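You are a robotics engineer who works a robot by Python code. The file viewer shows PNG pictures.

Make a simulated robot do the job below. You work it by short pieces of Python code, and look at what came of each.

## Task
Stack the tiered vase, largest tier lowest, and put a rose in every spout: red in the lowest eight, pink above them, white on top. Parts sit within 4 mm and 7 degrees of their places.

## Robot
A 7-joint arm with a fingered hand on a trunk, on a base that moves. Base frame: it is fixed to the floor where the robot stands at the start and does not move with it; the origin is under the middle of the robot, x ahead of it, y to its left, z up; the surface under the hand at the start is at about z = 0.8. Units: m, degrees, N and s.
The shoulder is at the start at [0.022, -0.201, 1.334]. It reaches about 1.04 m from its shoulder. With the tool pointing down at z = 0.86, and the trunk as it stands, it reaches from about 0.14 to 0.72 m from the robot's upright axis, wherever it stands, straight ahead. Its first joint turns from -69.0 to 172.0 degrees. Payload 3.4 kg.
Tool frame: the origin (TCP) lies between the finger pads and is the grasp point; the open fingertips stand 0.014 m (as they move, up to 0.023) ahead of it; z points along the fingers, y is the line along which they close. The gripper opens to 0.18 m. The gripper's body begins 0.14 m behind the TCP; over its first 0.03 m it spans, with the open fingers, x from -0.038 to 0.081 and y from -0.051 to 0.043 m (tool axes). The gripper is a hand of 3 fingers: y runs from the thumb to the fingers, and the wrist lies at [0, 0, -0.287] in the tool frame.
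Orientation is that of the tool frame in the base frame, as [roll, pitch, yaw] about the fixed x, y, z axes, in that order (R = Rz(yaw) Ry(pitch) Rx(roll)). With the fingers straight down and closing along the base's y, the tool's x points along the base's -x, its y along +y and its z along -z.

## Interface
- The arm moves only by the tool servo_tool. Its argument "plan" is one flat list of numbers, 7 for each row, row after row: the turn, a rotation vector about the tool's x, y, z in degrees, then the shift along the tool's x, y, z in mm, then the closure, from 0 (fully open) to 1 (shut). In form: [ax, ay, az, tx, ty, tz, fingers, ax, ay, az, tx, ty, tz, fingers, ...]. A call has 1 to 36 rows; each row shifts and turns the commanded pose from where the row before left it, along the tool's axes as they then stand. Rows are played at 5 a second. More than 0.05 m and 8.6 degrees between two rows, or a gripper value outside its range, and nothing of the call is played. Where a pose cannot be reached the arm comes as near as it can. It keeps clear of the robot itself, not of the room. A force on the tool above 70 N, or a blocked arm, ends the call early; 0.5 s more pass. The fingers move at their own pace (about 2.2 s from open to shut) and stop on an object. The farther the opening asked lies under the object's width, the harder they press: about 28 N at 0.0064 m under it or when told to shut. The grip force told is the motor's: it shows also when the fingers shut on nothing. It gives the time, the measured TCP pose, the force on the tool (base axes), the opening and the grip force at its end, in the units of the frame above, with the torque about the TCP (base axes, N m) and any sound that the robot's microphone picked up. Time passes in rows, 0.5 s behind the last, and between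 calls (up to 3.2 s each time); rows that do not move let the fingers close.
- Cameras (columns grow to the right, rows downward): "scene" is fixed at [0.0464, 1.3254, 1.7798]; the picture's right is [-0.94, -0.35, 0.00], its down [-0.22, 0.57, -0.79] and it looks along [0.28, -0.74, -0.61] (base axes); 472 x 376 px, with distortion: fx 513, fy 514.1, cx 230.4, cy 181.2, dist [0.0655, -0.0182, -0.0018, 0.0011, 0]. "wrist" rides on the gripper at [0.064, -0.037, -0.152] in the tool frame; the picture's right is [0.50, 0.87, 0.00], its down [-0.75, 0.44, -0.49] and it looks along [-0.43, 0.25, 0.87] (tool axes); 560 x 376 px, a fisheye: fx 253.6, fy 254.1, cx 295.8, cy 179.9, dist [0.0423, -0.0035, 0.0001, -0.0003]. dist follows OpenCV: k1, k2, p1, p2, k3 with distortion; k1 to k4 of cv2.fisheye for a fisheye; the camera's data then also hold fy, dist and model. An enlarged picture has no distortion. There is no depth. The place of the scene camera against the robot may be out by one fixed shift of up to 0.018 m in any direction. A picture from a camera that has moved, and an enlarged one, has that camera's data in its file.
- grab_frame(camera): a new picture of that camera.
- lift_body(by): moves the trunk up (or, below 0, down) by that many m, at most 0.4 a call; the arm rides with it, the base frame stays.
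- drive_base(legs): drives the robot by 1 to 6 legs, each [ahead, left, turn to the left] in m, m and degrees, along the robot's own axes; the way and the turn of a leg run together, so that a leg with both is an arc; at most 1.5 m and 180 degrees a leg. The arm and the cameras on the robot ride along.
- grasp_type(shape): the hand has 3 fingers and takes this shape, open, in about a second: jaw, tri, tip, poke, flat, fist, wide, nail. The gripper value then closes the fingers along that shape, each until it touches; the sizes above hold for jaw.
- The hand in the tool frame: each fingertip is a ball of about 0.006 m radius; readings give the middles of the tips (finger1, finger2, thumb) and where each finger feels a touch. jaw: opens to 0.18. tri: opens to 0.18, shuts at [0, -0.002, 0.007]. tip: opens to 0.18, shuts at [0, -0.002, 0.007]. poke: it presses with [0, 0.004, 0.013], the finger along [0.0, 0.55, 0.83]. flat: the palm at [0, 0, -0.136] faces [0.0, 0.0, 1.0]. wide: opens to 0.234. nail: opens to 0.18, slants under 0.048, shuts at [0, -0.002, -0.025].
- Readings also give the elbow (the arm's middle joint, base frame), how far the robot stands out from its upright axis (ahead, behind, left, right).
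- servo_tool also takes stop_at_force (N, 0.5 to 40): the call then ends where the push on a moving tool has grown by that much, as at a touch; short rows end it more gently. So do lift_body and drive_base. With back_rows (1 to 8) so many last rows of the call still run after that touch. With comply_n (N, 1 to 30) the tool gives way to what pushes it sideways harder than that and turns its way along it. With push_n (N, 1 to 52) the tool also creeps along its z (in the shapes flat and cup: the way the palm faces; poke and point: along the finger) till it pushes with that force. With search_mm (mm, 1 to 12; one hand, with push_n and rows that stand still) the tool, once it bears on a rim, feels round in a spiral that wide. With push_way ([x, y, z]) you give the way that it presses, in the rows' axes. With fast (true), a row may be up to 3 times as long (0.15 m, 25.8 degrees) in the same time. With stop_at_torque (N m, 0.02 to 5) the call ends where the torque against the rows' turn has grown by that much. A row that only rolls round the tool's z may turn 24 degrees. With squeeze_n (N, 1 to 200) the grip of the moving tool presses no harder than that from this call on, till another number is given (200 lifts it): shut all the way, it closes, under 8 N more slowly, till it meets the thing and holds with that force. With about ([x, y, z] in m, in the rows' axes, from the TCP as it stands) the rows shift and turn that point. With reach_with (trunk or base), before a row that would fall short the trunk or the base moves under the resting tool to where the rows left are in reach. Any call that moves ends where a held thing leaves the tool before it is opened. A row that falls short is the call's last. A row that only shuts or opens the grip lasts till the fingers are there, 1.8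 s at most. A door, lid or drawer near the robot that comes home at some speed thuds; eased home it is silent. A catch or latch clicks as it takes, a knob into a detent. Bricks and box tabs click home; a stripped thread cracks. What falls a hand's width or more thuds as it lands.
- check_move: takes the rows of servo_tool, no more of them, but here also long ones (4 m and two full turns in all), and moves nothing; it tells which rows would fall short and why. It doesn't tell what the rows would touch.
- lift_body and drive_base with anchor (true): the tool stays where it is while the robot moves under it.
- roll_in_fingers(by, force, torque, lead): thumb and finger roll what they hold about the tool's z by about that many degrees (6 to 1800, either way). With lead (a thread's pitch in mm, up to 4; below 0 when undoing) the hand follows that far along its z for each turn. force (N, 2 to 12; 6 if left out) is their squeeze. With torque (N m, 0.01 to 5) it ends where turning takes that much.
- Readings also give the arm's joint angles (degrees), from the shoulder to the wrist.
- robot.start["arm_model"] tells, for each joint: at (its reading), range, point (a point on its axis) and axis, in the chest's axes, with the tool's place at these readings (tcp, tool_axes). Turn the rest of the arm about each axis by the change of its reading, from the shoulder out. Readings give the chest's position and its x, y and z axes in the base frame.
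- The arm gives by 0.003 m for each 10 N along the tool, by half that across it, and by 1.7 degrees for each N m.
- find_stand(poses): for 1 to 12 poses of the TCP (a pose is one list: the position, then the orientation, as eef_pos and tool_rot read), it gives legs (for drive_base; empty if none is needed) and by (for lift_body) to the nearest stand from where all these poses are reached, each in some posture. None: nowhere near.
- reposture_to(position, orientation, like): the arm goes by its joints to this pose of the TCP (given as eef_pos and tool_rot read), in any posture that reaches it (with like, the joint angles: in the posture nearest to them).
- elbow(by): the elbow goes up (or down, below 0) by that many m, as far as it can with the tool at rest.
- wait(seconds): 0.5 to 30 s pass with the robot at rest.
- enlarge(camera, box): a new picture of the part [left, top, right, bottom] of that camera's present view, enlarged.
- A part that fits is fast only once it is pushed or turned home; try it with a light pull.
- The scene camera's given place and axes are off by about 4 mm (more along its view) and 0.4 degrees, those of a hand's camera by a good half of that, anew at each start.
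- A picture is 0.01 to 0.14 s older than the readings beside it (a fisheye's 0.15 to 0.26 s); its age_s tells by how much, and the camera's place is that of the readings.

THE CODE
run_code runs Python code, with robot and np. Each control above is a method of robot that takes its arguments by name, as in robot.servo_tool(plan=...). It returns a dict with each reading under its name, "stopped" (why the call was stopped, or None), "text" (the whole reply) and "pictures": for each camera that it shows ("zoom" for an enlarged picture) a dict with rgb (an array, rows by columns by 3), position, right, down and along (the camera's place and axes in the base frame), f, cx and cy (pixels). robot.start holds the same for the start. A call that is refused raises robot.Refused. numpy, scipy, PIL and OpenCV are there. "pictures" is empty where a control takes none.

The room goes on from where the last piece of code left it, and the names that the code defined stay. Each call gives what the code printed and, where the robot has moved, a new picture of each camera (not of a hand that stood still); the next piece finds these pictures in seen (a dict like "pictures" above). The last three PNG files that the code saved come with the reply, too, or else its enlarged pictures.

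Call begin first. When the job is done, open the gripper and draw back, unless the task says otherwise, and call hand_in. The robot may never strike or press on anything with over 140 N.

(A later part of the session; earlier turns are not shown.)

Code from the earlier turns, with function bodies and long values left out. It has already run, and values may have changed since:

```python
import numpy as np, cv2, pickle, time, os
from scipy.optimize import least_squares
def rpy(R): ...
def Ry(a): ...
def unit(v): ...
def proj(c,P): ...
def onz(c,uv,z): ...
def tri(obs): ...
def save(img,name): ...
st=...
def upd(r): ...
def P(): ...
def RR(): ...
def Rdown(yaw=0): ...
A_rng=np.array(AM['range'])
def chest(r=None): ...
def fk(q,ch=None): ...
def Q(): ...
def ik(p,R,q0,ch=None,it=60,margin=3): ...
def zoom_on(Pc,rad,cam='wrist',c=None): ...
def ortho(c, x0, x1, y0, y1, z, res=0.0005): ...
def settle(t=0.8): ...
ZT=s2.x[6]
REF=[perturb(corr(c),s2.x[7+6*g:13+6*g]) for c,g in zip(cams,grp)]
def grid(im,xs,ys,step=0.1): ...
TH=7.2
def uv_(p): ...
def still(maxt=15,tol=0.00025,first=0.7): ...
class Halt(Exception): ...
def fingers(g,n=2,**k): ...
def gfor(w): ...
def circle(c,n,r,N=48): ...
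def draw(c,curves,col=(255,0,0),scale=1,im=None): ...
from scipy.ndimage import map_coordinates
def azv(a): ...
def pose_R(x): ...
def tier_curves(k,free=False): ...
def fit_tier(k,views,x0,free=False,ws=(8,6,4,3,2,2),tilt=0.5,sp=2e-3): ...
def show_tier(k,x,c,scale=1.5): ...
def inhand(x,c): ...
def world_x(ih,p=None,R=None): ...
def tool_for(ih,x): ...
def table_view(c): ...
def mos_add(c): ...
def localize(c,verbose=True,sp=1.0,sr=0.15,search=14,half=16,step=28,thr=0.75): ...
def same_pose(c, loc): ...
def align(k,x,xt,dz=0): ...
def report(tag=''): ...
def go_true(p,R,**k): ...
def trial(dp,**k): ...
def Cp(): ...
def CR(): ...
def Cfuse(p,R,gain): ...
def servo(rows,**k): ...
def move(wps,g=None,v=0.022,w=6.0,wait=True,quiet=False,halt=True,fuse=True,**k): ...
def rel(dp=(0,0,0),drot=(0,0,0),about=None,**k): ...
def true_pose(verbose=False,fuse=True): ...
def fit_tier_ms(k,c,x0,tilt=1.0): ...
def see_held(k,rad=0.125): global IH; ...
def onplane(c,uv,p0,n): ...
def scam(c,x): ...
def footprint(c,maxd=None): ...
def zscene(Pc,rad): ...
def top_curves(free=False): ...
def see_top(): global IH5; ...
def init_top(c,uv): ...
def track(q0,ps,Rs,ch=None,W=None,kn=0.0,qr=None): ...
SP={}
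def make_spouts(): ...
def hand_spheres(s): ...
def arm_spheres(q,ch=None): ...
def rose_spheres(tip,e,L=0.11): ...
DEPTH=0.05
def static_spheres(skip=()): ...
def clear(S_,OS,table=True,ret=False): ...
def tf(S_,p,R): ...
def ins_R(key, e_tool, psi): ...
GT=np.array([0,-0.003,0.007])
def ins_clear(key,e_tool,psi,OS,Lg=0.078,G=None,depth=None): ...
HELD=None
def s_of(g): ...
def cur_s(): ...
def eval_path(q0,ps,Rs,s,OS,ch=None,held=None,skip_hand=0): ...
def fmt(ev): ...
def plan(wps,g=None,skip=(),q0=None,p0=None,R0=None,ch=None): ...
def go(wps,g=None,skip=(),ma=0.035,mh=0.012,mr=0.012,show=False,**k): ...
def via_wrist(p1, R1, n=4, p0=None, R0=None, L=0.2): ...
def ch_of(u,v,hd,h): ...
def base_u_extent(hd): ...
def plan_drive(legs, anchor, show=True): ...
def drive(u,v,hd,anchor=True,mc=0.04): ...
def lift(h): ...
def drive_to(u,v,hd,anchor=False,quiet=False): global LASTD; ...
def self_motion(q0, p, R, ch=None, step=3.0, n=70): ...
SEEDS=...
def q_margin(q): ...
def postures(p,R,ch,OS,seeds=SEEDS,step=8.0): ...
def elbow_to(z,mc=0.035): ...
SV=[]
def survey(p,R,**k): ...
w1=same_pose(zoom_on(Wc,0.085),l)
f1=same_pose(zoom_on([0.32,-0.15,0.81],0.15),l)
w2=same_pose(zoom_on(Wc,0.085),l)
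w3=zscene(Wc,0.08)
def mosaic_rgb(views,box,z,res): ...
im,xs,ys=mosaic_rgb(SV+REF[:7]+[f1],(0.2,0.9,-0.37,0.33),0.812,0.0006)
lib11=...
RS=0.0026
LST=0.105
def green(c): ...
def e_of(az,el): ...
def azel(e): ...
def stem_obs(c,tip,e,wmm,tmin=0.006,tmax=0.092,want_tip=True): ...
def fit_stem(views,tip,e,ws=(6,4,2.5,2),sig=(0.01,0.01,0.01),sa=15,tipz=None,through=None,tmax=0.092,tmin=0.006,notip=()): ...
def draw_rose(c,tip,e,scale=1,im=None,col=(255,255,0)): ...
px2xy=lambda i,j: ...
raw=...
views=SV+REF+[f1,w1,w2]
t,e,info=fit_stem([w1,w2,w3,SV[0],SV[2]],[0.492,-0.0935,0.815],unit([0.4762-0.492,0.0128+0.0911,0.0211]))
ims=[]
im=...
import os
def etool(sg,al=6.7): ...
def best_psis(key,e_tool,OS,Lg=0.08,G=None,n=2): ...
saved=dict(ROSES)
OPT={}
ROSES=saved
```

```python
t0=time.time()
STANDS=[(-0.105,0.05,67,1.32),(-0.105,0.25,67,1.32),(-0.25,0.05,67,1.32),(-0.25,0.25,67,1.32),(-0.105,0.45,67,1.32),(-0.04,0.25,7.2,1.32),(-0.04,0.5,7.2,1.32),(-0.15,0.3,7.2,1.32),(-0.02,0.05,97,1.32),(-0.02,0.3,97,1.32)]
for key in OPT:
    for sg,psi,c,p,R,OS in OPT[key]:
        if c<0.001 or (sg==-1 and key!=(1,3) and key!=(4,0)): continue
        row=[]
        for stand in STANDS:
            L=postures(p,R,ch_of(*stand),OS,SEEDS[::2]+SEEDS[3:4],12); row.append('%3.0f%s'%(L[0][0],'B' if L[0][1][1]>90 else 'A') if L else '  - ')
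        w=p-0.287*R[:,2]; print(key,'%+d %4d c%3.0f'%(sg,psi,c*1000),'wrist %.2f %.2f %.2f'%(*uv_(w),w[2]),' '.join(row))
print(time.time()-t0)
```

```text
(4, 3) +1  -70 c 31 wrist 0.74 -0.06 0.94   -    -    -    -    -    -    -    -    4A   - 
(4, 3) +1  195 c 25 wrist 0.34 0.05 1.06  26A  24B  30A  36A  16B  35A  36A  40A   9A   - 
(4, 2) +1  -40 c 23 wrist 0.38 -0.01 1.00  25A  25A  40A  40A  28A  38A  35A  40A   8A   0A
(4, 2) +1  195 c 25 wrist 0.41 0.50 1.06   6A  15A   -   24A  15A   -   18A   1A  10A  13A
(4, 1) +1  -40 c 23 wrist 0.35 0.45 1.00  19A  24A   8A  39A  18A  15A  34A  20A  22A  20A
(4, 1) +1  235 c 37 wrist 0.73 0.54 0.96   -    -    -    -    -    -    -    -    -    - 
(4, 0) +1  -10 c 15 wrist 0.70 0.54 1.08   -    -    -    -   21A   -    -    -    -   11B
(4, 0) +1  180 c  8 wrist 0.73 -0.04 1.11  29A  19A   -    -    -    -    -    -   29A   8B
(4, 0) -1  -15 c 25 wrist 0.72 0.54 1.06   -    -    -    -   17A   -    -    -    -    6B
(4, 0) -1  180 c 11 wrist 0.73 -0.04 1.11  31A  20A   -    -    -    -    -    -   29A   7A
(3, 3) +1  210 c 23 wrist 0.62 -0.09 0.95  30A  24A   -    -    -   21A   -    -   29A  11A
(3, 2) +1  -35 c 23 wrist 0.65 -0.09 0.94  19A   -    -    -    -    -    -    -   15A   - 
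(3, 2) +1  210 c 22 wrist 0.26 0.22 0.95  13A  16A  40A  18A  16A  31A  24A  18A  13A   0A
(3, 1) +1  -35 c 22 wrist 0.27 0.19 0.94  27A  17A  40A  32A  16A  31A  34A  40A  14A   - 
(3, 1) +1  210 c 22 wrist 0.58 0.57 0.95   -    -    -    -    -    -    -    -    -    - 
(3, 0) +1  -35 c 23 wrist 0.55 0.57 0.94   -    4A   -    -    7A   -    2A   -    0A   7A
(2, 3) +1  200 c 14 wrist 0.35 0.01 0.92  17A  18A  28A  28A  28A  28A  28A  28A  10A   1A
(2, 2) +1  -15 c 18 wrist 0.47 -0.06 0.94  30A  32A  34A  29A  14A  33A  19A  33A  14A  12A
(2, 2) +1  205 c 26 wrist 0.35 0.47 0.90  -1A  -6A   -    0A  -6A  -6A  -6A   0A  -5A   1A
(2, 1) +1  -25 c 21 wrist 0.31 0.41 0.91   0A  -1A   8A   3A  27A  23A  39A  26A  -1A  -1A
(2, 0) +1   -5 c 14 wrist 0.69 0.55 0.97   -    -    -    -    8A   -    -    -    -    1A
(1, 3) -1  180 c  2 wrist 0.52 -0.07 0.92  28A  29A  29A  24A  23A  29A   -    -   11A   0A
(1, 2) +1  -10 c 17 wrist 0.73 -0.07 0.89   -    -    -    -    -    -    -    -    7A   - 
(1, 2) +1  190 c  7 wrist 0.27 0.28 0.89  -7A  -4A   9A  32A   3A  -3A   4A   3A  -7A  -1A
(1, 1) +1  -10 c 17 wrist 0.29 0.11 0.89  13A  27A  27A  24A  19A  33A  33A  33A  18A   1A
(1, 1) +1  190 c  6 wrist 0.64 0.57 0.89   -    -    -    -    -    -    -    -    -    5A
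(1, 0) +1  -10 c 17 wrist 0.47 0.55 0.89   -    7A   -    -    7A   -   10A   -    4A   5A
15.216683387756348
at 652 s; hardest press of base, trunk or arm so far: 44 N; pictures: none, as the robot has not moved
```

```python
lib12=r'''
class World:
    def __init__(s,ch=None,skip=(),sopen=None,held='cur',ma=0.04,mh=0.03):
        s.ch=ch if ch is not None else chest(); s.OS=static_spheres(skip); s.H=hand_spheres(cur_s() if sopen is None else sopen); s.ma=ma; s.mh=mh
        held=HELD if isinstance(held,str) else held
        if held is not None: s.H=np.vstack([s.H,rose_spheres(*held)[[0,3,6,9,12,-2,-1]]])
    def slack(s,q,info=False):
        p,R,pts,axs=fk(q,s.ch); A=arm_spheres(q,s.ch); H=tf(s.H,p,R); c1=clear(A,s.OS); c2=clear(H,s.OS)
        B=np.vstack([A[4:],H]); L=(B[:,:3]-s.ch[0])@s.ch[1]
        body=(np.linalg.norm(np.stack([np.maximum(0,np.abs(L[:,0])-0.03),np.maximum(0,np.abs(L[:,1])-np.where(L[:,2]>-0.3,0.08,0.0)),np.maximum(0,L[:,2]-0.3)]),axis=0)-0.085-B[:,3]).min()
        up=(np.linalg.norm(H[:,None,:3]-A[None,:5,:3],axis=2)-H[:,None,3]-A[None,:5,3]).min()
        v=[(c1[0]-s.ma,'arm '+c1[1]),(c2[0]-s.mh,'hand '+c2[1]),(body-0.03,'body'),(up-0.02,'upper arm'),((q_margin(q).min()-1.0)*0.01,'limit'),((1.72-max(H[:,2].max(),A[:,2].max()))+0.1,'high')]
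        return min(v) if info else min(v)[0]
    def edge(s,a,b,tol=0.0):
        d=np.abs(b-a)@np.array([0.9,0.9,0.6,0.7,0.35,0.35,0.12])*np.pi/180; n=max(2,int(d/0.02)+1)
        ts=np.arange(1,n+1)/n; ts=np.r_[ts[::-4],np.delete(ts,np.arange(n)[::-4])]
        return all(s.slack(a+(b-a)*t)>=tol for t in ts)
QW=np.array([1.0,1.0,0.7,0.8,0.5,0.5,0.25])
def rrt(W,q0,q1,iters=600,seed=0):
    rng=np.random.default_rng(seed); q0=np.array(q0,float); q1=np.array(q1,float)
    s0,s1=W.slack(q0,True),W.slack(q1,True); tol=min(0,s0[0]-0.002,s1[0]-0.002)
    if tol<-0.022: raise Halt('rrt ends %s %s'%(s0,s1))
    if W.edge(q0,q1,tol): return [q0,q1]
    dist=lambda a,b: np.linalg.norm((a-b)*QW,axis=-1); sols=[]; lo=A_rng[:,0]+4; hi=A_rng[:,1]-4
    for i in range(iters//4):
        m=np.clip(q0+(q1-q0)*rng.uniform(0.2,0.8)+rng.normal(size=7)*rng.uniform(8,45),lo,hi); L=dist(q0,m)+dist(m,q1)
        if sols and L>=min(a for a,b in sols): continue
        if W.slack(m)>0.005 and W.edge(q0,m,tol) and W.edge(m,q1,tol): sols.append((L,[q0,m,q1]))
    if sols: return min(sols,key=lambda t:t[0])[1]
    T=[[(q0,-1)],[(q1,-1)]]
    def ext(t,qr):
        i=int(np.argmin(dist(np.array([n[0] for n in t]),qr))); a=t[i][0]; d=dist(a,qr); b=qr if d<25 else a+(qr-a)*25/d
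        if W.edge(a,b,tol): t.append((b,i)); return b,d<25
        return None,False
    for it in range(iters):
        A,B=T[it%2],T[1-it%2]; qr=rng.uniform(lo,hi) if rng.random()<0.3 else np.clip(q0+(q1-q0)*rng.random()+rng.normal(size=7)*35,lo,hi)
        b,_=ext(A,qr)
        if b is None: continue
        while True:
            c,done=ext(B,b)
            if c is None or done: break
        if done:
            def back(t):
                out=[]; i=len(t)-1
                while i>=0: out.append(t[i][0]); i=t[i][1]
                return out
            path=back(T[0])[::-1]+back(T[1])[1:]; out=[path[0]]; i=0
            while i<len(path)-1:
                j=len(path)-1
                while j>i+1 and not W.edge(path[i],path[j],tol): j-=1
                out.append(path[j]); i=j
            return out
    raise Halt('rrt failed')
def run_joints(path,goal=None,seg=45,quiet=True):
    qs=[]
    for a,b in zip(path[:-1],path[1:]):
        n=int(np.ceil((np.abs(b-a)*[1,1,0.8,1,0.7,0.8,0.4]).max()/seg)); qs+=[a+(b-a)*t for t in np.arange(1,n+1)/n]
    for i,q in enumerate(qs):
        p,R=fk(q)[:2]
        if i==len(qs)-1 and goal is not None: p,R=goal
        r=upd(robot.reposture_to(position=[float(a) for a in p],orientation=[float(a) for a in rpy(R)],like=[float(a) for a in q])); st.C=None
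        dq=np.abs(Q()-q).max(); de=np.linalg.norm(fk(Q())[2][3]-fk(q)[2][3])
        if not quiet or r['stopped'] or dq>8: report('  joints %d/%d dq %.1f de %.0f'%(i+1,len(qs),dq,de*1000))
        if r['stopped'] or de>0.03: raise Halt('reposture')
    still()
    if goal is not None: st.C=[np.array(goal[0]),goal[1].copy()]; st.Cn=2; Cfuse(P()+st.bias,RR(),0.2)
def transit(p,R,q1,skip=(),quiet=True,**k):
    q1,ok=ik(np.array(p),R,q1,margin=1); assert ok
    W=World(skip=skip,**k); t0=time.time(); path=rrt(W,Q(),q1); run_joints(path,(np.array(p),R),quiet=quiet); report('transit(%d legs, %.0fs)'%(len(path)-1,time.time()-t0))
def pick_pose(name,sg,Lg=0.078,yoff=-0.005,lean=0.0,dz=-0.0005):
    r=ROSES[name]; az,el=azel(r['e']); R=Rdown(az+(180 if sg>0 else 0))@Ry(lean)
    G=r['tip']+r['e']*Lg+[0,0,dz]; return G-R@np.array([0,yoff,0.007]),R
def best_posture(ps,R,ch,OS,near=None,s=0.02,held=None,wn=0.03,top=14,step=8):
    # ps: straight path; returns the posture at ps[0]
    L=postures(ps[-1],R,ch,OS,step=step); out=[]
    if near is not None: L.sort(key=lambda t:-(min(t[0],25)-wn*np.linalg.norm((t[1]-near)*QW)))
    for sc_,q,c,n in L[:top]:
        qs,bad=track(q,ps[::-1],[R]*len(ps),ch)
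        if bad>0.002: continue
        cl=min(clear(arm_spheres(a,ch),OS)[0] for a in qs[::2]); m=np.array([q_margin(a) for a in qs]).min(0)
        sc2=min(cl*1000/3,m[[0,1,2,4,5,6]].min(),m[3]+5,qs[:,3].min()-10,np.abs(qs[:,1]-90).min()+12,40)
        out.append((min(sc2,25)-(wn*np.linalg.norm((qs[-1]-near)*QW) if near is not None else 0),sc2,qs[-1],q,cl))
    return max(out,key=lambda t:t[0]) if out else None
def line(a,b,step=0.02):
    n=max(1,int(np.ceil(np.linalg.norm(np.array(b)-a)/step))); return [np.array(a)+(np.array(b)-a)*t for t in np.linspace(0,1,n+1)]
'''
open('lib12.py','w').write(lib12); exec(lib12)
p,R=pick_pose('P5',+1); OS=static_spheres(('P5',)); print(p,clear(tf(hand_spheres(0.022),p,R),OS,table=False))
b=best_posture(line(p+[0,0,0.12],p),R,chest(),OS,near=Q()); print(b)
fingers(gfor(0.032)); transit(p+[0,0,0.12],R,b[2],quiet=False)
```

```text
[0.4383 0.1399 0.8202] (np.float64(0.019239427021104802), 'rack', 31)
(np.float64(11.448653907334254), np.float64(12.870250733495055), array([-19.7024, 132.101 , -30.5692, 136.1297,  85.5549, -25.4634,   6.2871]), array([-38.7151, 112.4942, -19.245 , 126.544 ,  61.314 , -32.5431,  18.8333]), np.float64(0.1770636601309874))
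  joints 1/2 dq 2.9 de 14 t 656.7 p [0.4499, 0.0548, 0.9539] F [0.3, 0.7, 0.1] w 0.0314 gf 0.1 q [-12, 137, -45, 138, 100, -20, 81] elb(0.36 -0.10 1.58)   
  joints 2/2 dq 2.3 de 13 t 658.8 p [0.4389, 0.1407, 0.9394] F [-0.2, 0.3, 0.3] w 0.0314 gf 0.1 q [-17, 131, -32, 137, 84, -27, 7] elb(0.39 -0.10 1.55)   
transit(1 legs, 9s) t 660.0 p [0.4388, 0.1409, 0.9395] F [0.05, 0.5, -0.21] w 0.0314 gf 0.1 q [-17, 131, -32, 137, 84, -27, 7] elb(0.39 -0.10 1.55)
at 660 s; hardest press of base, trunk or arm so far: 44 N; pictures: scene, wrist
```

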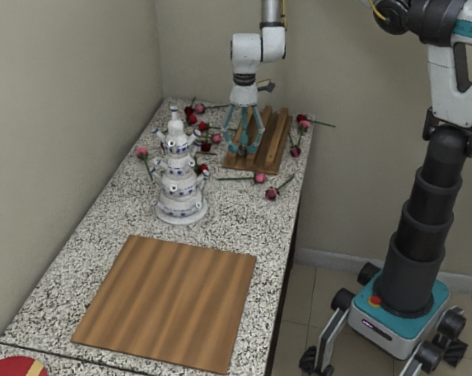

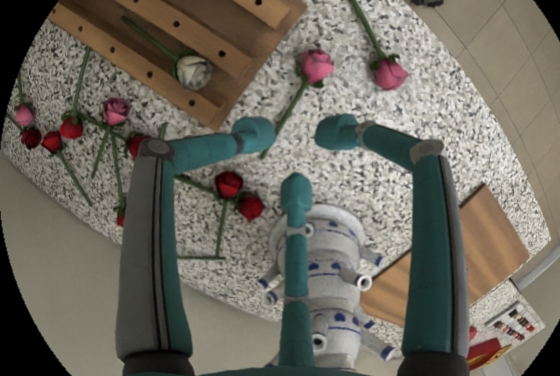

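```python
name='P5'; r=ROSES[name]
l=true_pose(True)[2]; c=same_pose(zoom_on(r['tip']+r['e']*0.07,0.09),l)
t,e,info=fit_stem([c],r['tip'],r['e'],sig=(0.004,0.004,0.0005),sa=1.5); print((t-r['tip'])*1000,azel(e),info)
p,R=pick_pose('P5',+1)
go((p+[0,0,0.035],R),skip=(name,),v=0.012,show=True); tp,tR,l=true_pose(True); print((tp-p)*1000)
move((p,R),v=0.004,stop_at_force=2); tp,tR,l=true_pose(True); print((tp-p)*1000)
c=same_pose(zoom_on(r['tip']+r['e']*0.075,0.075),l); cs=zscene(p,0.07)
save(draw_rose(c,r['tip'],r['e'],1.4),'h1.png'); save(cv2.resize(cs['rgb'],None,fx=1.6,fy=1.6),'h2.png')
```

```text
localize n 263 d [ 0.61  0.12 -0.5  -0.05  0.02  0.08] res px 0.05
[0.9801 0.5245 0.0081] (np.float64(-164.75614939327014), np.float64(6.7117119997178385)) {'res': 0.04, 'n': [21], 'tips': [1], 'sd': array([0.3, 0.3, 0.5, 0.5, 1.4]), 'wid': 5.4}
   plan: arm 186 spout42@7, hand 27 rack@7, rose 1000 @0, ikerr 0.3, q [-30, 117, -26, 130, 66, -31, 17] marg [36, 17, 116, 8, 80, 84, 155]
err [0.2 0.1 0.3] [-0.  -0.2  0.3] t 663.7 p [0.4381, 0.1398, 0.8549] F [-0.2, -0.2, 0.35] w 0.0314 gf 0.0 q [-28, 116, -27, 131, 65, -32, 17] elb(0.44 -0.12 1.45)   
localize n 126 d [ 0.23  0.48  0.47 -0.06 -0.01  0.1 ] res px 0.05
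[ 0.0653  0.3982 35.1846]
err [ 2.  -0.1 -0.3] [-0.2  0.3 -0.3] t 667.8 p [0.4363, 0.14, 0.8205] F [-0.17, 0.51, 0.05] w 0.0314 gf 0.2 q [-35, 110, -22, 128, 60, -35, 19] elb(0.44 -0.13 1.41)   
localize n 98 d [ 0.23  0.3  -0.33  0.06 -0.03 -0.07] res px 0.05
[-1.7337  0.4238 -0.0142]
at 668 s; hardest press of base, trunk or arm so far: 44 N; pictures: scene, wrist, h1.png, h2.png
```

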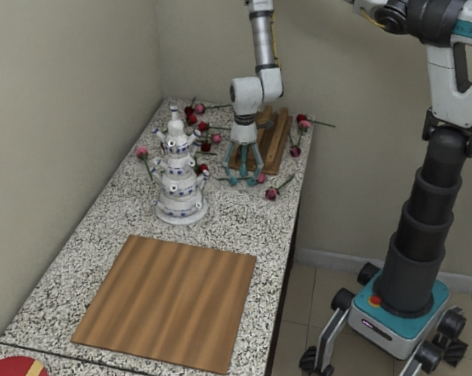

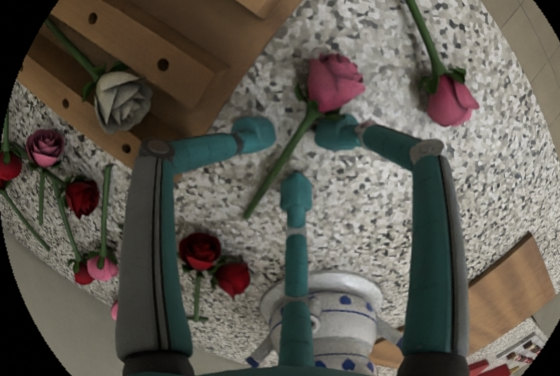

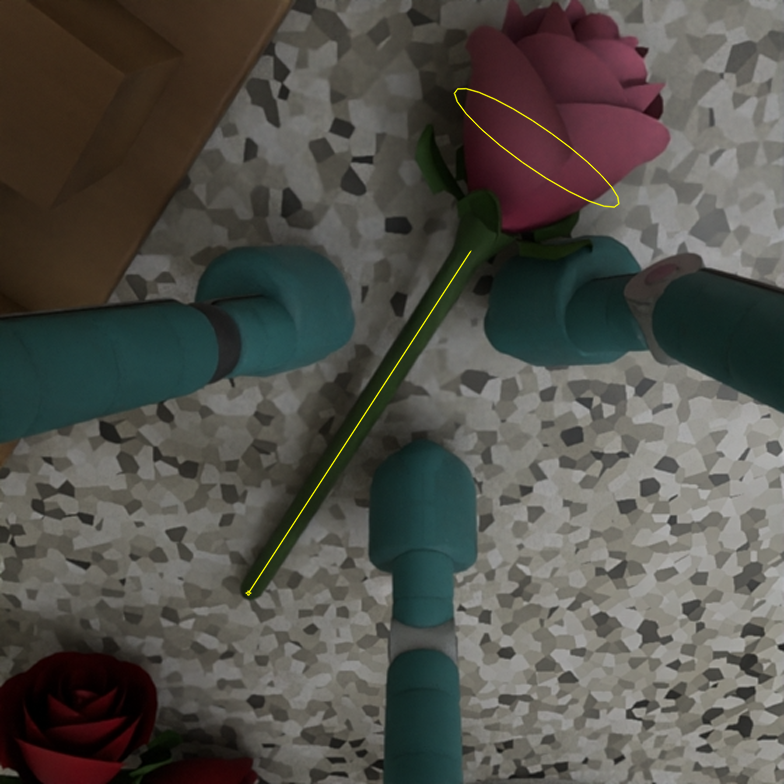

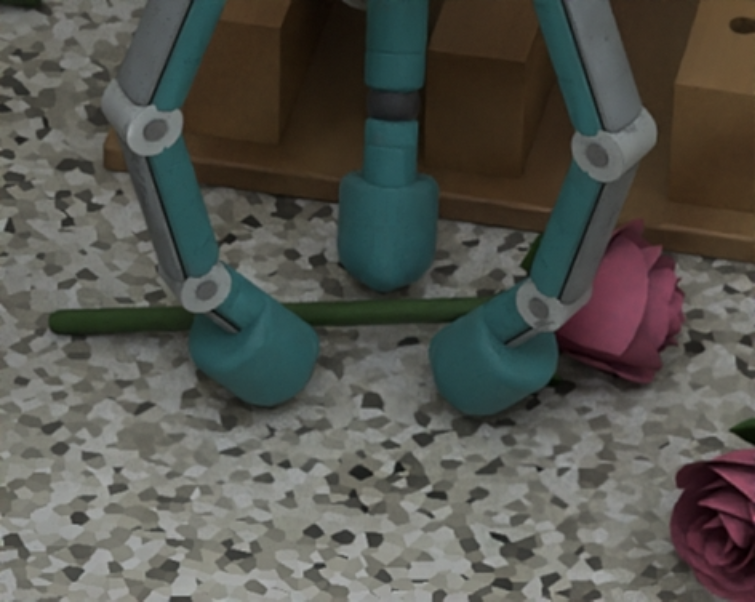

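```python
servo([[0,0,0,0,0,0,g] for g in (0.86,0.89,0.92,1.0,1.0,1.0)],squeeze_n=6); still(); report(); print(st.r['fingertips'],st.r.get('touch'))
def to_tool(t,e,p,R): return R.T@(t-p),R.T@e
def to_world(h,p=None,R=None):
    p=P() if p is None else p; R=RR() if R is None else R; return p+R@h[0],R@h[1]
def see_rose(h,scene=True,show=None,ws=(8,5,3,2),**k):
    l=true_pose()[2]; t,e=to_world(h,l['tcp'],l['R']); c=same_pose(zoom_on(t+e*0.055,0.075),l); vs=[c]
    if scene: vs.append(zscene(t+e*0.06,0.075))
    G=l['tcp']+l['R']@GT
    t,e,info=fit_stem(vs,t,e,ws=ws,through=(G,0.002),**k); h=to_tool(t,e,l['tcp'],l['R'])
    g=h[0]+h[1]*(-h[0][0]/h[1][0])
    print('   rose in hand: tip',(h[0]*1000).round(1),'e',h[1].round(3),'at x=0',(g[1:]*1000).round(1),info,'loc',l['nloc'])
    if show: save(np.hstack([cv2.resize(draw_rose(v,t,e,1.3 if i==0 else 1.93),(728 if i==0 else 914,728)) for i,v in enumerate(vs)]),show)
    return h,l,vs
HELD=to_tool(r['tip'],r['e'],tp,tR); ROSES.pop(name)
HELD,l,vs=see_rose(HELD,show='h1.png')
rel([0,0,0.04],v=0.006); print(st.r['fingertips'],st.r.get('touch'))
HELD,l,vs=see_rose(HELD,show='h2.png')
```

```text
t 671.2 p [0.4363, 0.1399, 0.8207] F [0.32, -0.15, 0.81] w 0.0124 gf 5.7 q [-35, 110, -22, 128, 60, -35, 19] elb(0.44 -0.13 1.41)   touch 3
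[[0.0048, 0.0037, 0.0053], [-0.0046, 0.0028, 0.0052], [0.0006, -0.01, 0.0066]] [[0.0027, 0.0008, 0.0051], [-0.0029, 0.0012, 0.0059], [-0.0003, -0.006, 0.0075]]
   rose in hand: tip [-79.2  -2.3  16. ] e [ 0.994 -0.023 -0.111] at x=0 [-4.2  7.1] {'res': 0.05, 'n': [19, 15], 'tips': [1, 1], 'sd': array([0.2, 0.2, 0.3, 0.3, 0.5]), 'wid': 5.5} loc 81
err [-0.9 -0.9 -0.3] [-0.1  0.1 -0.2] t 674.9 p [0.4383, 0.1409, 0.8605] F [0.31, -0.19, -0.28] w 0.0084 gf 5.2 q [-27, 117, -28, 132, 65, -32, 18] elb(0.43 -0.12 1.46)   touch 1
[[0.0054, 0.0038, 0.0062], [-0.0046, 0.0028, 0.0052], [0.0006, -0.0072, 0.006]] [None, None, [0.0003, -0.004, 0.009]]
   rose in hand: tip [-78.   -2.9   3.1] e [0.996 0.    0.086] at x=0 [-2.9  9.8] {'res': 0.04, 'n': [18, 15], 'tips': [1, 1], 'sd': array([0.4, 0.2, 0.3, 0.3, 0.6]), 'wid': 5.2} loc 109
at 675 s; hardest press of base, trunk or arm so far: 44 N; pictures: scene, wrist, h1.png, h2.png
```

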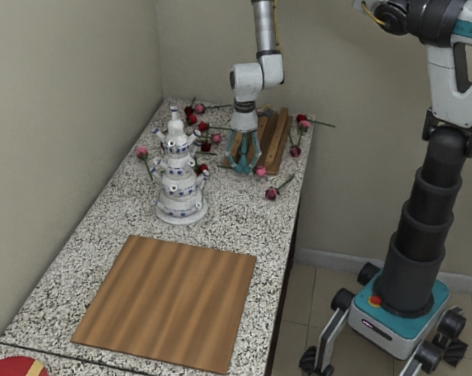

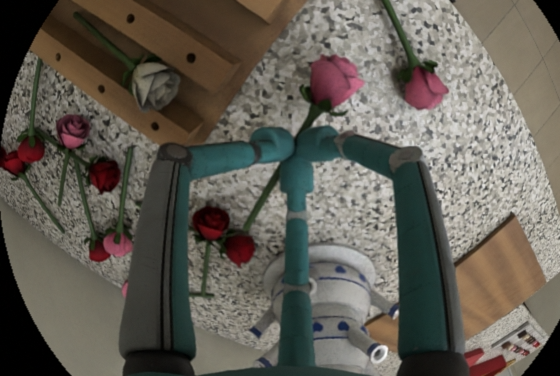

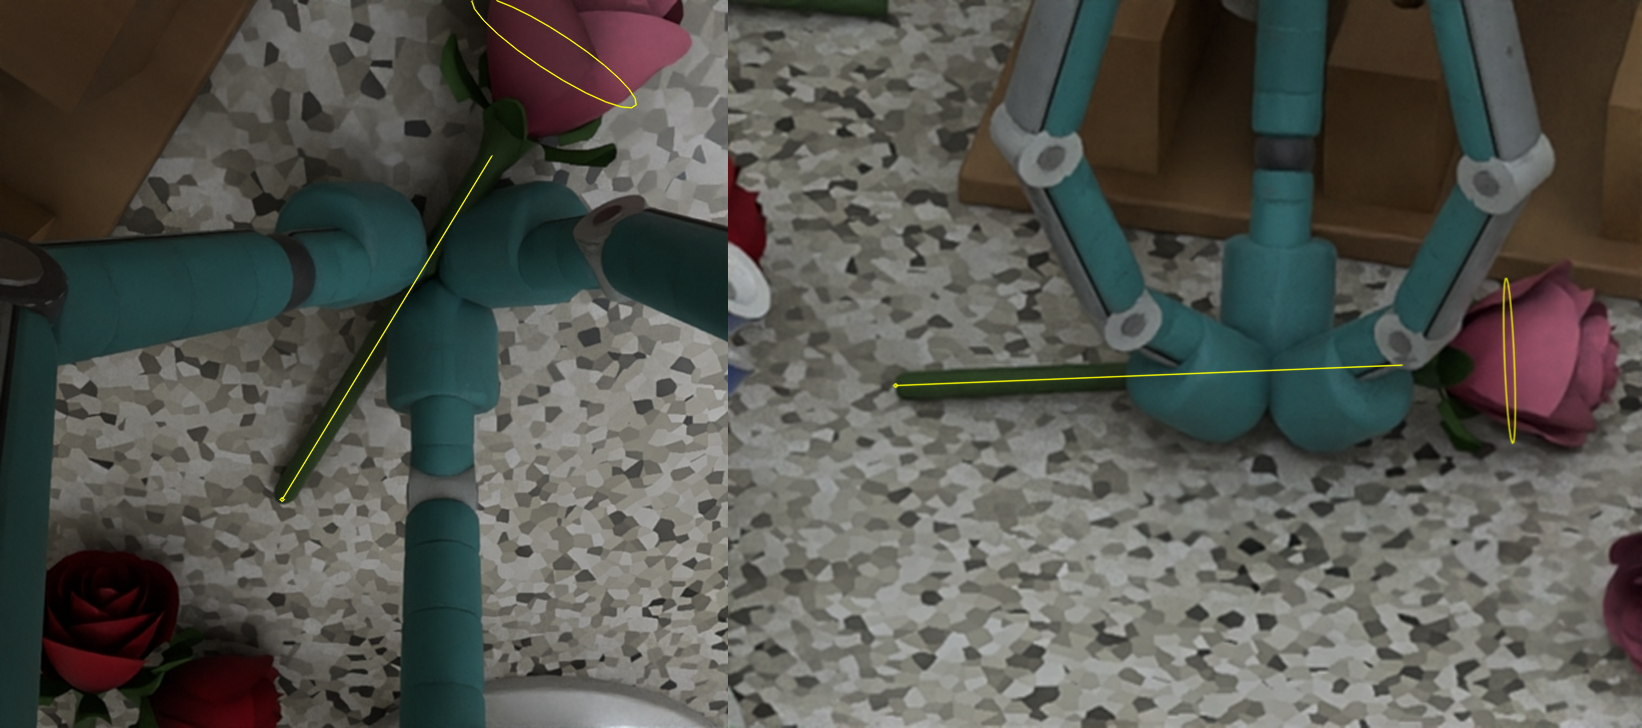

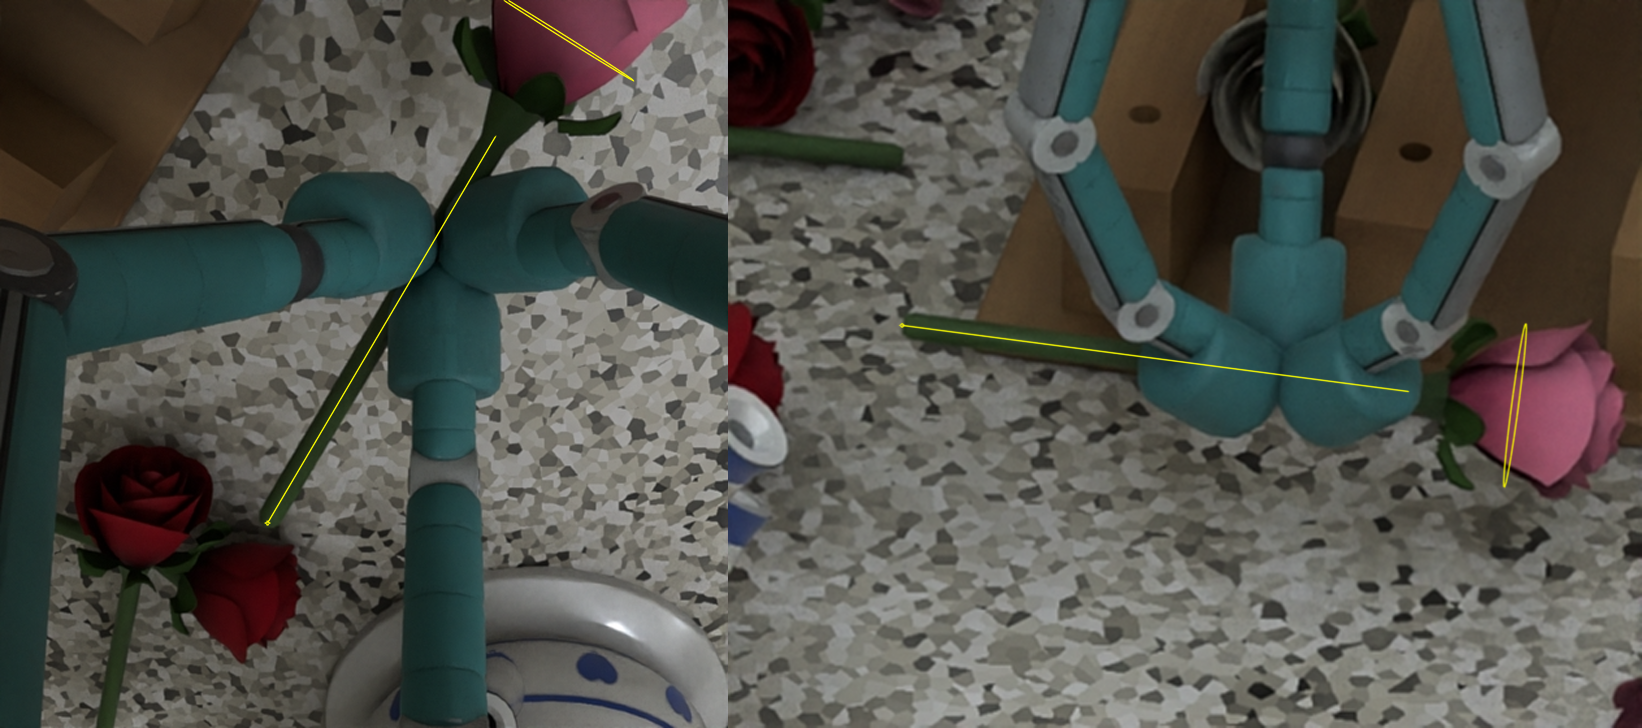

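```python
report(); print(st.r['fingertips'],st.r.get('touch'))
rel([0,0,-0.028],v=0.008); print(st.r['fingertips'],st.r.get('touch'))
HELD,l,vs=see_rose(HELD,show='h1.png')
```

```text
t 674.9 p [0.4383, 0.1409, 0.8605] F [0.31, -0.19, -0.28] w 0.0084 gf 5.2 q [-27, 117, -28, 132, 65, -32, 18] elb(0.43 -0.12 1.46)   touch 1
[[0.0054, 0.0038, 0.0062], [-0.0046, 0.0028, 0.0052], [0.0006, -0.0072, 0.006]] [None, None, [0.0003, -0.004, 0.009]]
err [ 0.3  1.7 -1. ] [-0.   0.1 -0.1] t 678.3 p [0.4376, 0.1386, 0.8333] F [0.09, 0.22, 0.36] w 0.0065 gf 4.9 q [-32, 112, -24, 129, 61, -34, 18] elb(0.44 -0.13 1.43)   touch 1
[[0.0054, 0.0038, 0.0062], [-0.0046, 0.0038, 0.0066], [0.0006, -0.0072, 0.006]] [None, None, [0.0003, -0.0036, 0.0094]]
   rose in hand: tip [-79.6  -2.2   9.6] e [1.    0.016 0.018] at x=0 [-0.9 11. ] {'res': 0.06, 'n': [18, 15], 'tips': [1, 1], 'sd': array([0.3, 0.2, 0.3, 0.3, 0.5]), 'wid': 5.3} loc 81
at 678 s; hardest press of base, trunk or arm so far: 44 N; pictures: scene, wrist, h1.png
```

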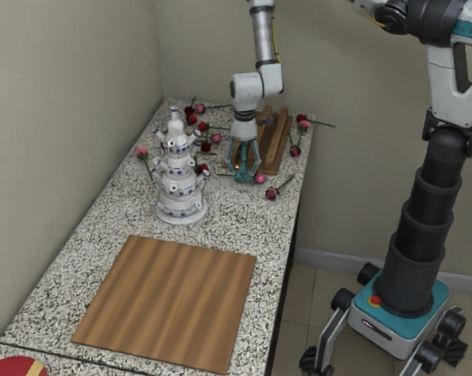

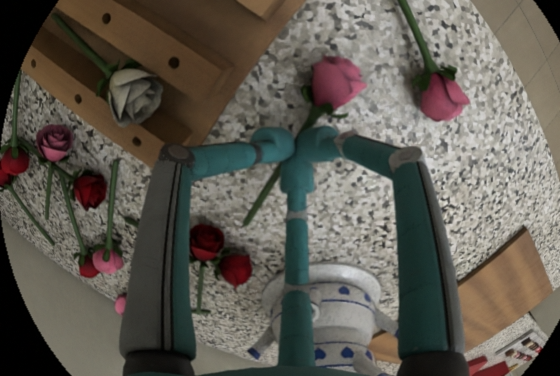

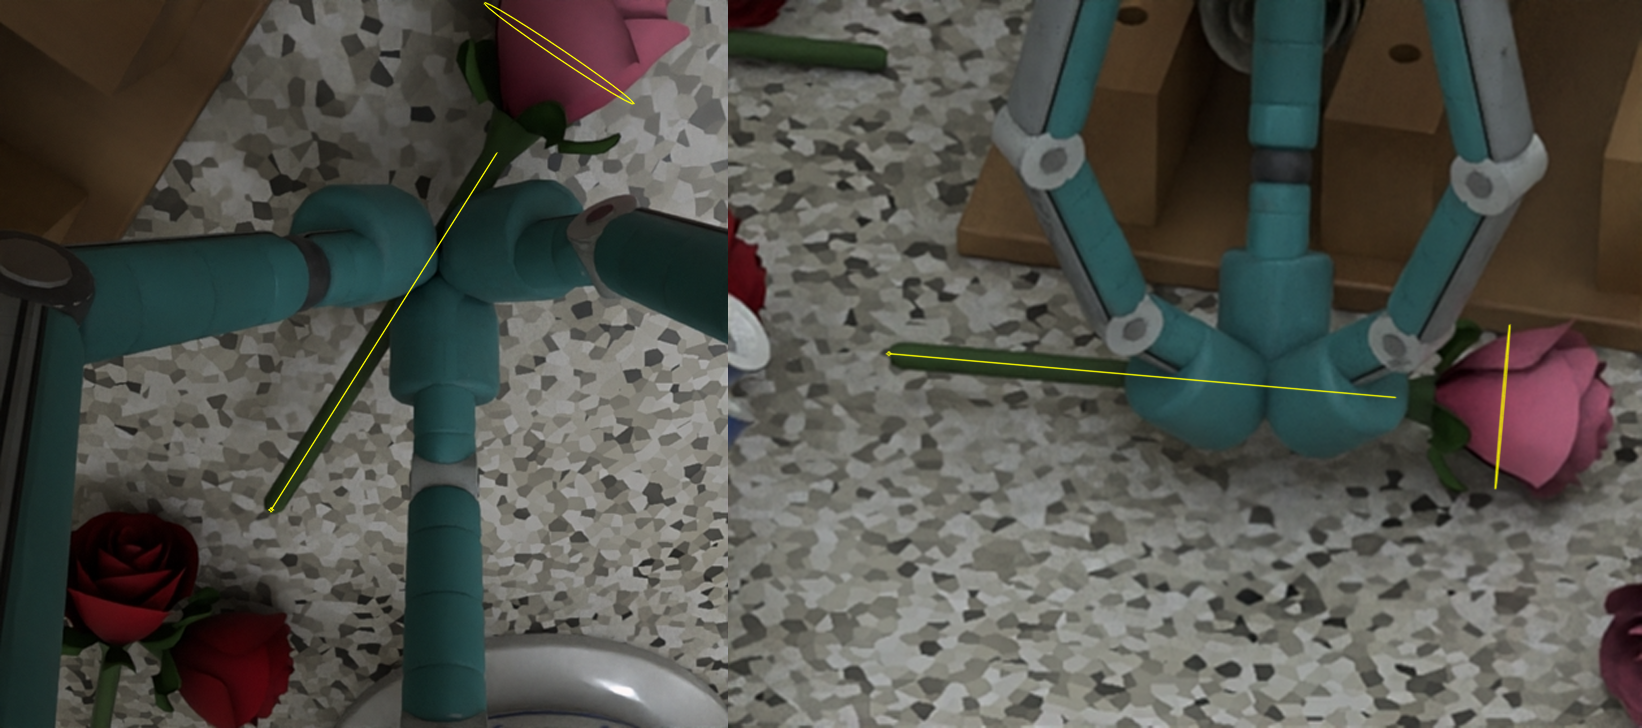

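```python
rel([0,0,-0.006],v=0.003,stop_at_force=3,halt=False,quiet=True)
t,e=to_world(HELD); fingers(gfor(0.032)); still(); HELD=None
def see_lying(t,e,extra=(),**k):
    l=true_pose()[2]; c=same_pose(zoom_on(t+e*0.065,0.08),l); cs=zscene(t+e*0.06,0.08)
    t,e,info=fit_stem([c,cs]+list(extra),t,e,ws=(9,6,4,2.5,2),**k); print('   lying',t.round(4),np.round(azel(e),1),info); return t,e,c
t0_=t.copy(); t0_[2]=0.8046; t,e,c=see_lying(t0_,e_of(azel(e)[0],6.7)); ROSES['P5']=dict(tip=t,e=e)
p,R=pick_pose('P5',+1,Lg=0.084,yoff=-0.005)
move((p+[0,0,0.004],R),v=0.003,stop_at_force=3)
rel([0,0,-0.012],v=0.001,stop_at_force=2,halt=False); still(); tp,tR,l=true_pose(True); print('touch at',tp[2]-ZT,st.r['fingertips'],st.r.get('touch'))
print('stem in tool',to_tool(t+e*0.084,e,tp,tR))
```

```text
lying [0.5153 0.156  0.8045] [-165.4    6.6] {'res': 0.05, 'n': [29, 19], 'tips': [1, 1], 'sd': array([0.2, 0.2, 0.2, 0.1, 0.2]), 'wid': 5.5}
err [0.5 1.1 1.1] [0.2 0.1 0.1] t 686.3 p [0.4328, 0.1387, 0.8236] F [0.26, -0.1, 0.0] w 0.0321 gf 0.0 q [-34, 111, -22, 129, 60, -35, 20] elb(0.44 -0.13 1.42)   
!! t 689.9 p [0.4343, 0.1395, 0.8148] F [-0.4, 0.6, 0.6] w 0.0325 gf 0.1 q [-37, 109, -20, 128, 59, -36, 20] elb(0.45 -0.13 1.40) stopped in row 15: the force on the tool changed by as much   touch 1
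localize n 99 d [ 0.55  0.3  -0.32  0.01 -0.05 -0.01] res px 0.05
touch at 0.012399171828298972 [[0.0196, 0.012, 0.0071], [-0.0202, 0.0108, 0.0066], [0.0002, -0.022, 0.0063]] [None, [-0.0185, 0.0133, 0.0142], None]
stem in tool (array([ 0.0015, -0.0048,  0.0003]), array([ 0.993 , -0.0021, -0.1181]))
at 691 s; hardest press of base, trunk or arm so far: 44 N; pictures: scene, wrist, 995_zoom.png, 997_zoom.png, 1004_zoom.png
```

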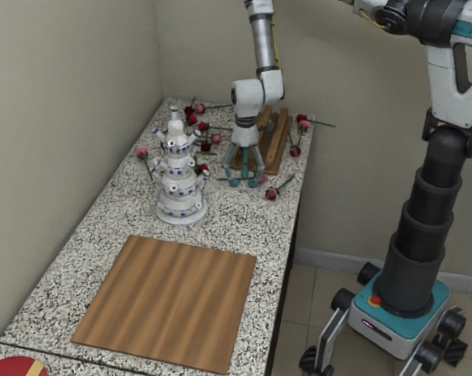

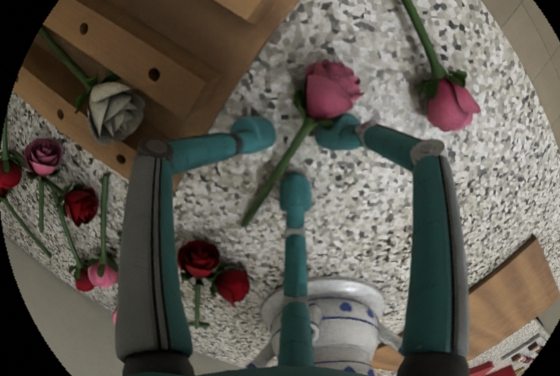

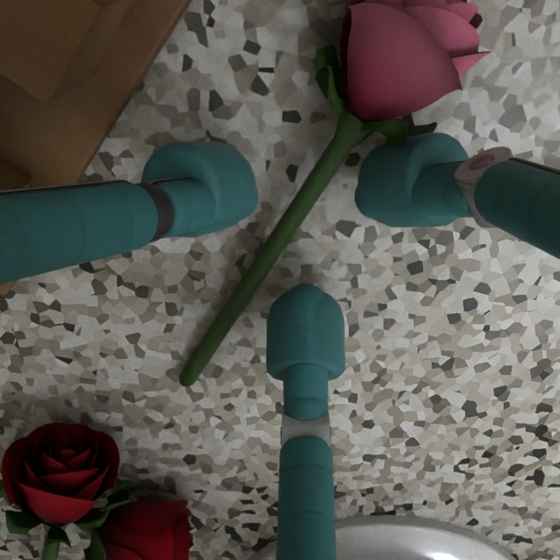

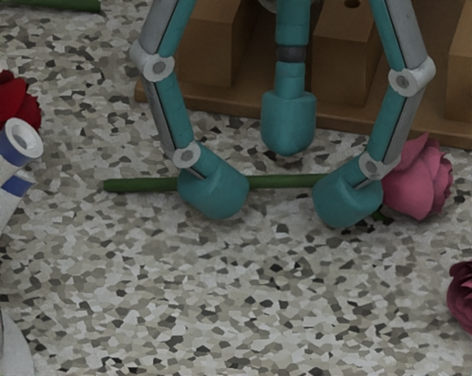

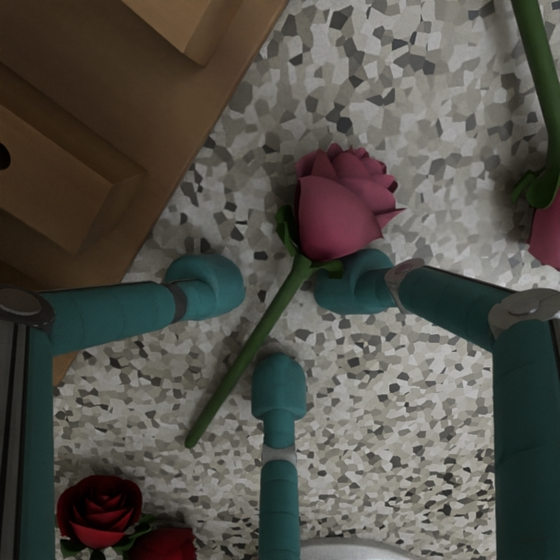

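```python
rel([0,0,0.0028],v=0.002,quiet=True); tp,tR,l=true_pose(); print('stem in tool',to_tool(t+e*0.084,e,tp,tR)[0])
servo([[0,0,0,0,0,0,g] for g in (0.86,0.89,0.92,1.0,1.0,1.0)],squeeze_n=12); still(); report(); print(st.r['fingertips'],st.r.get('touch'))
HELD=to_tool(t,e,tp,tR); ROSES.pop('P5')
HELD,l,vs=see_rose(HELD,show='h1.png')
rel([0,0,0.02],v=0.006); print(st.r['fingertips'],st.r.get('touch'))
HELD,l,vs=see_rose(HELD)
settle(5); report(); print(st.r['fingertips'],st.r.get('touch'))
HELD,l,vs=see_rose(HELD,show='h2.png')
```

```text
stem in tool [ 0.0009 -0.0037  0.0018]
 t 697.1 p [0.4331, 0.1388, 0.8164] F [0.03, -0.24, -0.04] w 0.0069 gf 0.1 q [-36, 110, -20, 128, 59, -36, 20] elb(0.45 -0.13 1.41)   
[[0.0043, 0.0001, 0.0059], [-0.0032, -0.0022, 0.0065], [-0.0001, -0.0089, 0.0045]] None
   rose in hand: tip [-82.6  -9.2 -16.2] e [0.995 0.053 0.085] at x=0 [-4.8 -9.2] {'res': 0.06, 'n': [28, 21], 'tips': [1, 1], 'sd': array([0.3, 0.2, 0.2, 0.2, 0.3]), 'wid': 5.4} loc 72
err [ 0.7  0.8 -1.9] [ 0. -0.  0.] t 700.3 p [0.4336, 0.1383, 0.8383] F [-0.34, -0.33, -0.02] w 0.0 gf 11.5 q [-31, 113, -25, 130, 62, -34, 20] elb(0.44 -0.12 1.43)   
[[0.0027, 0.0016, 0.0068], [-0.0042, 0.0018, 0.0072], [-0.0004, -0.0052, 0.0065]] None
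   rose in hand: tip [-68.8   7.3 -47.2] e [ 0.866 -0.107  0.488] at x=0 [-1.2 -8.4] {'res': 0.07, 'n': [27, 20], 'tips': [1, 1], 'sd': array([0.3, 0.2, 0.2, 0.2, 0.3]), 'wid': 5.4} loc 81
 t 705.3 p [0.4336, 0.1383, 0.8383] F [0.03, 0.01, -0.03] w 0.0 gf 12.1 q [-31, 113, -25, 130, 62, -34, 20] elb(0.44 -0.12 1.43)   
[[0.0027, 0.0016, 0.0068], [-0.0042, 0.0018, 0.0072], [-0.0004, -0.0052, 0.0065]] None
   rose in hand: tip [-68.9   7.3 -47.2] e [ 0.867 -0.107  0.486] at x=0 [-1.2 -8.6] {'res': 0.1, 'n': [25, 21], 'tips': [1, 1], 'sd': array([0.2, 0.2, 0.2, 0.2, 0.2]), 'wid': 5.3} loc 80
at 705 s; hardest press of base, trunk or arm so far: 44 N; pictures: scene, wrist, h1.png, h2.png
```

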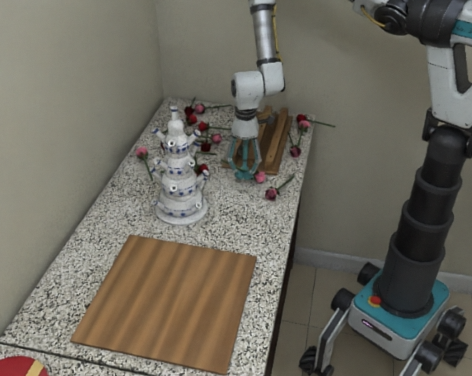

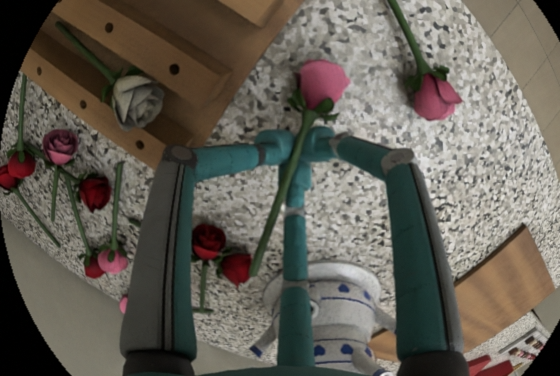

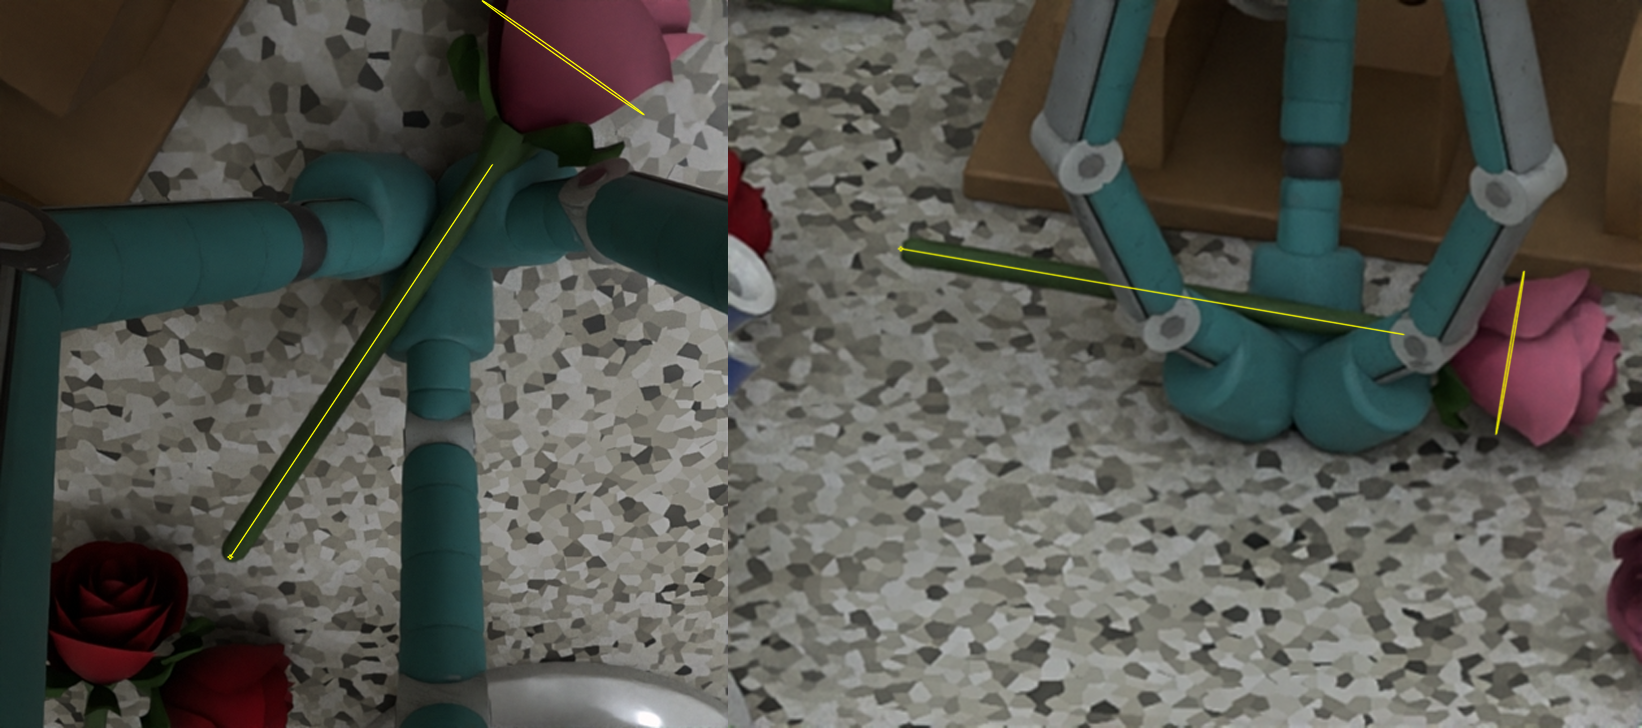

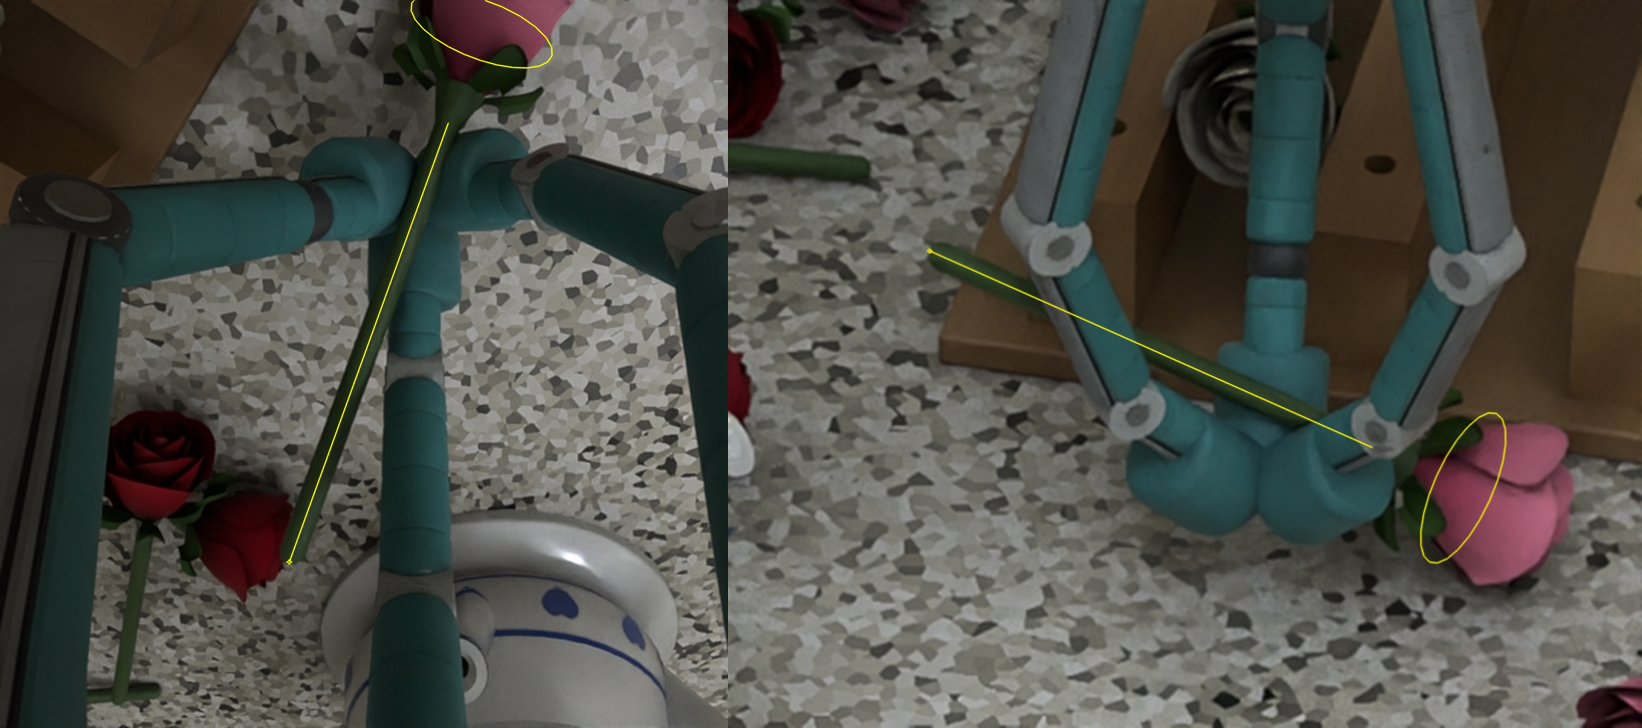

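```python
rel([0,0,-0.019],v=0.004,stop_at_force=3,halt=False,quiet=True)
servo([[0,0,0,0,0,0,g] for g in (0.95,0.92,0.89,0.86,0.83,0.8,0.8)]); still(); report(); HELD=None
t,e,c=see_lying(t,e); ROSES['P5']=dict(tip=t,e=e); save(draw_rose(c,t,e),'h1.png')
rel([0,0,0.10],v=0.012,stop_at_force=3)
t,e,c=see_lying(t,e); ROSES['P5']=dict(tip=t,e=e)
```

```text
t 712.7 p [0.4334, 0.1388, 0.8171] F [-0.12, -0.05, -0.04] w 0.0358 gf 0.0 q [-36, 110, -21, 128, 60, -36, 20] elb(0.44 -0.13 1.40)   
   lying [0.5248 0.1701 0.8044] [-159.1    6.6] {'res': 0.05, 'n': [29, 21], 'tips': [1, 1], 'sd': array([0.2, 0.2, 0.2, 0.2, 0.2]), 'wid': 5.5}
err [ 1.8  0.1 -1.1] [-0.1 -0.1  0. ] t 719.4 p [0.4324, 0.1386, 0.919] F [0.13, 0.23, 0.3] w 0.0358 gf 0.0 q [-19, 127, -32, 137, 76, -29, 13] elb(0.41 -0.10 1.53)   
   lying [0.5246 0.1699 0.8048] [-159.     6.5] {'res': 0.04, 'n': [29, 29], 'tips': [1, 1], 'sd': array([0.2, 0.2, 0.2, 0.1, 0.2]), 'wid': 5.4}
at 719 s; hardest press of base, trunk or arm so far: 44 N; pictures: scene, wrist, h1.png
```

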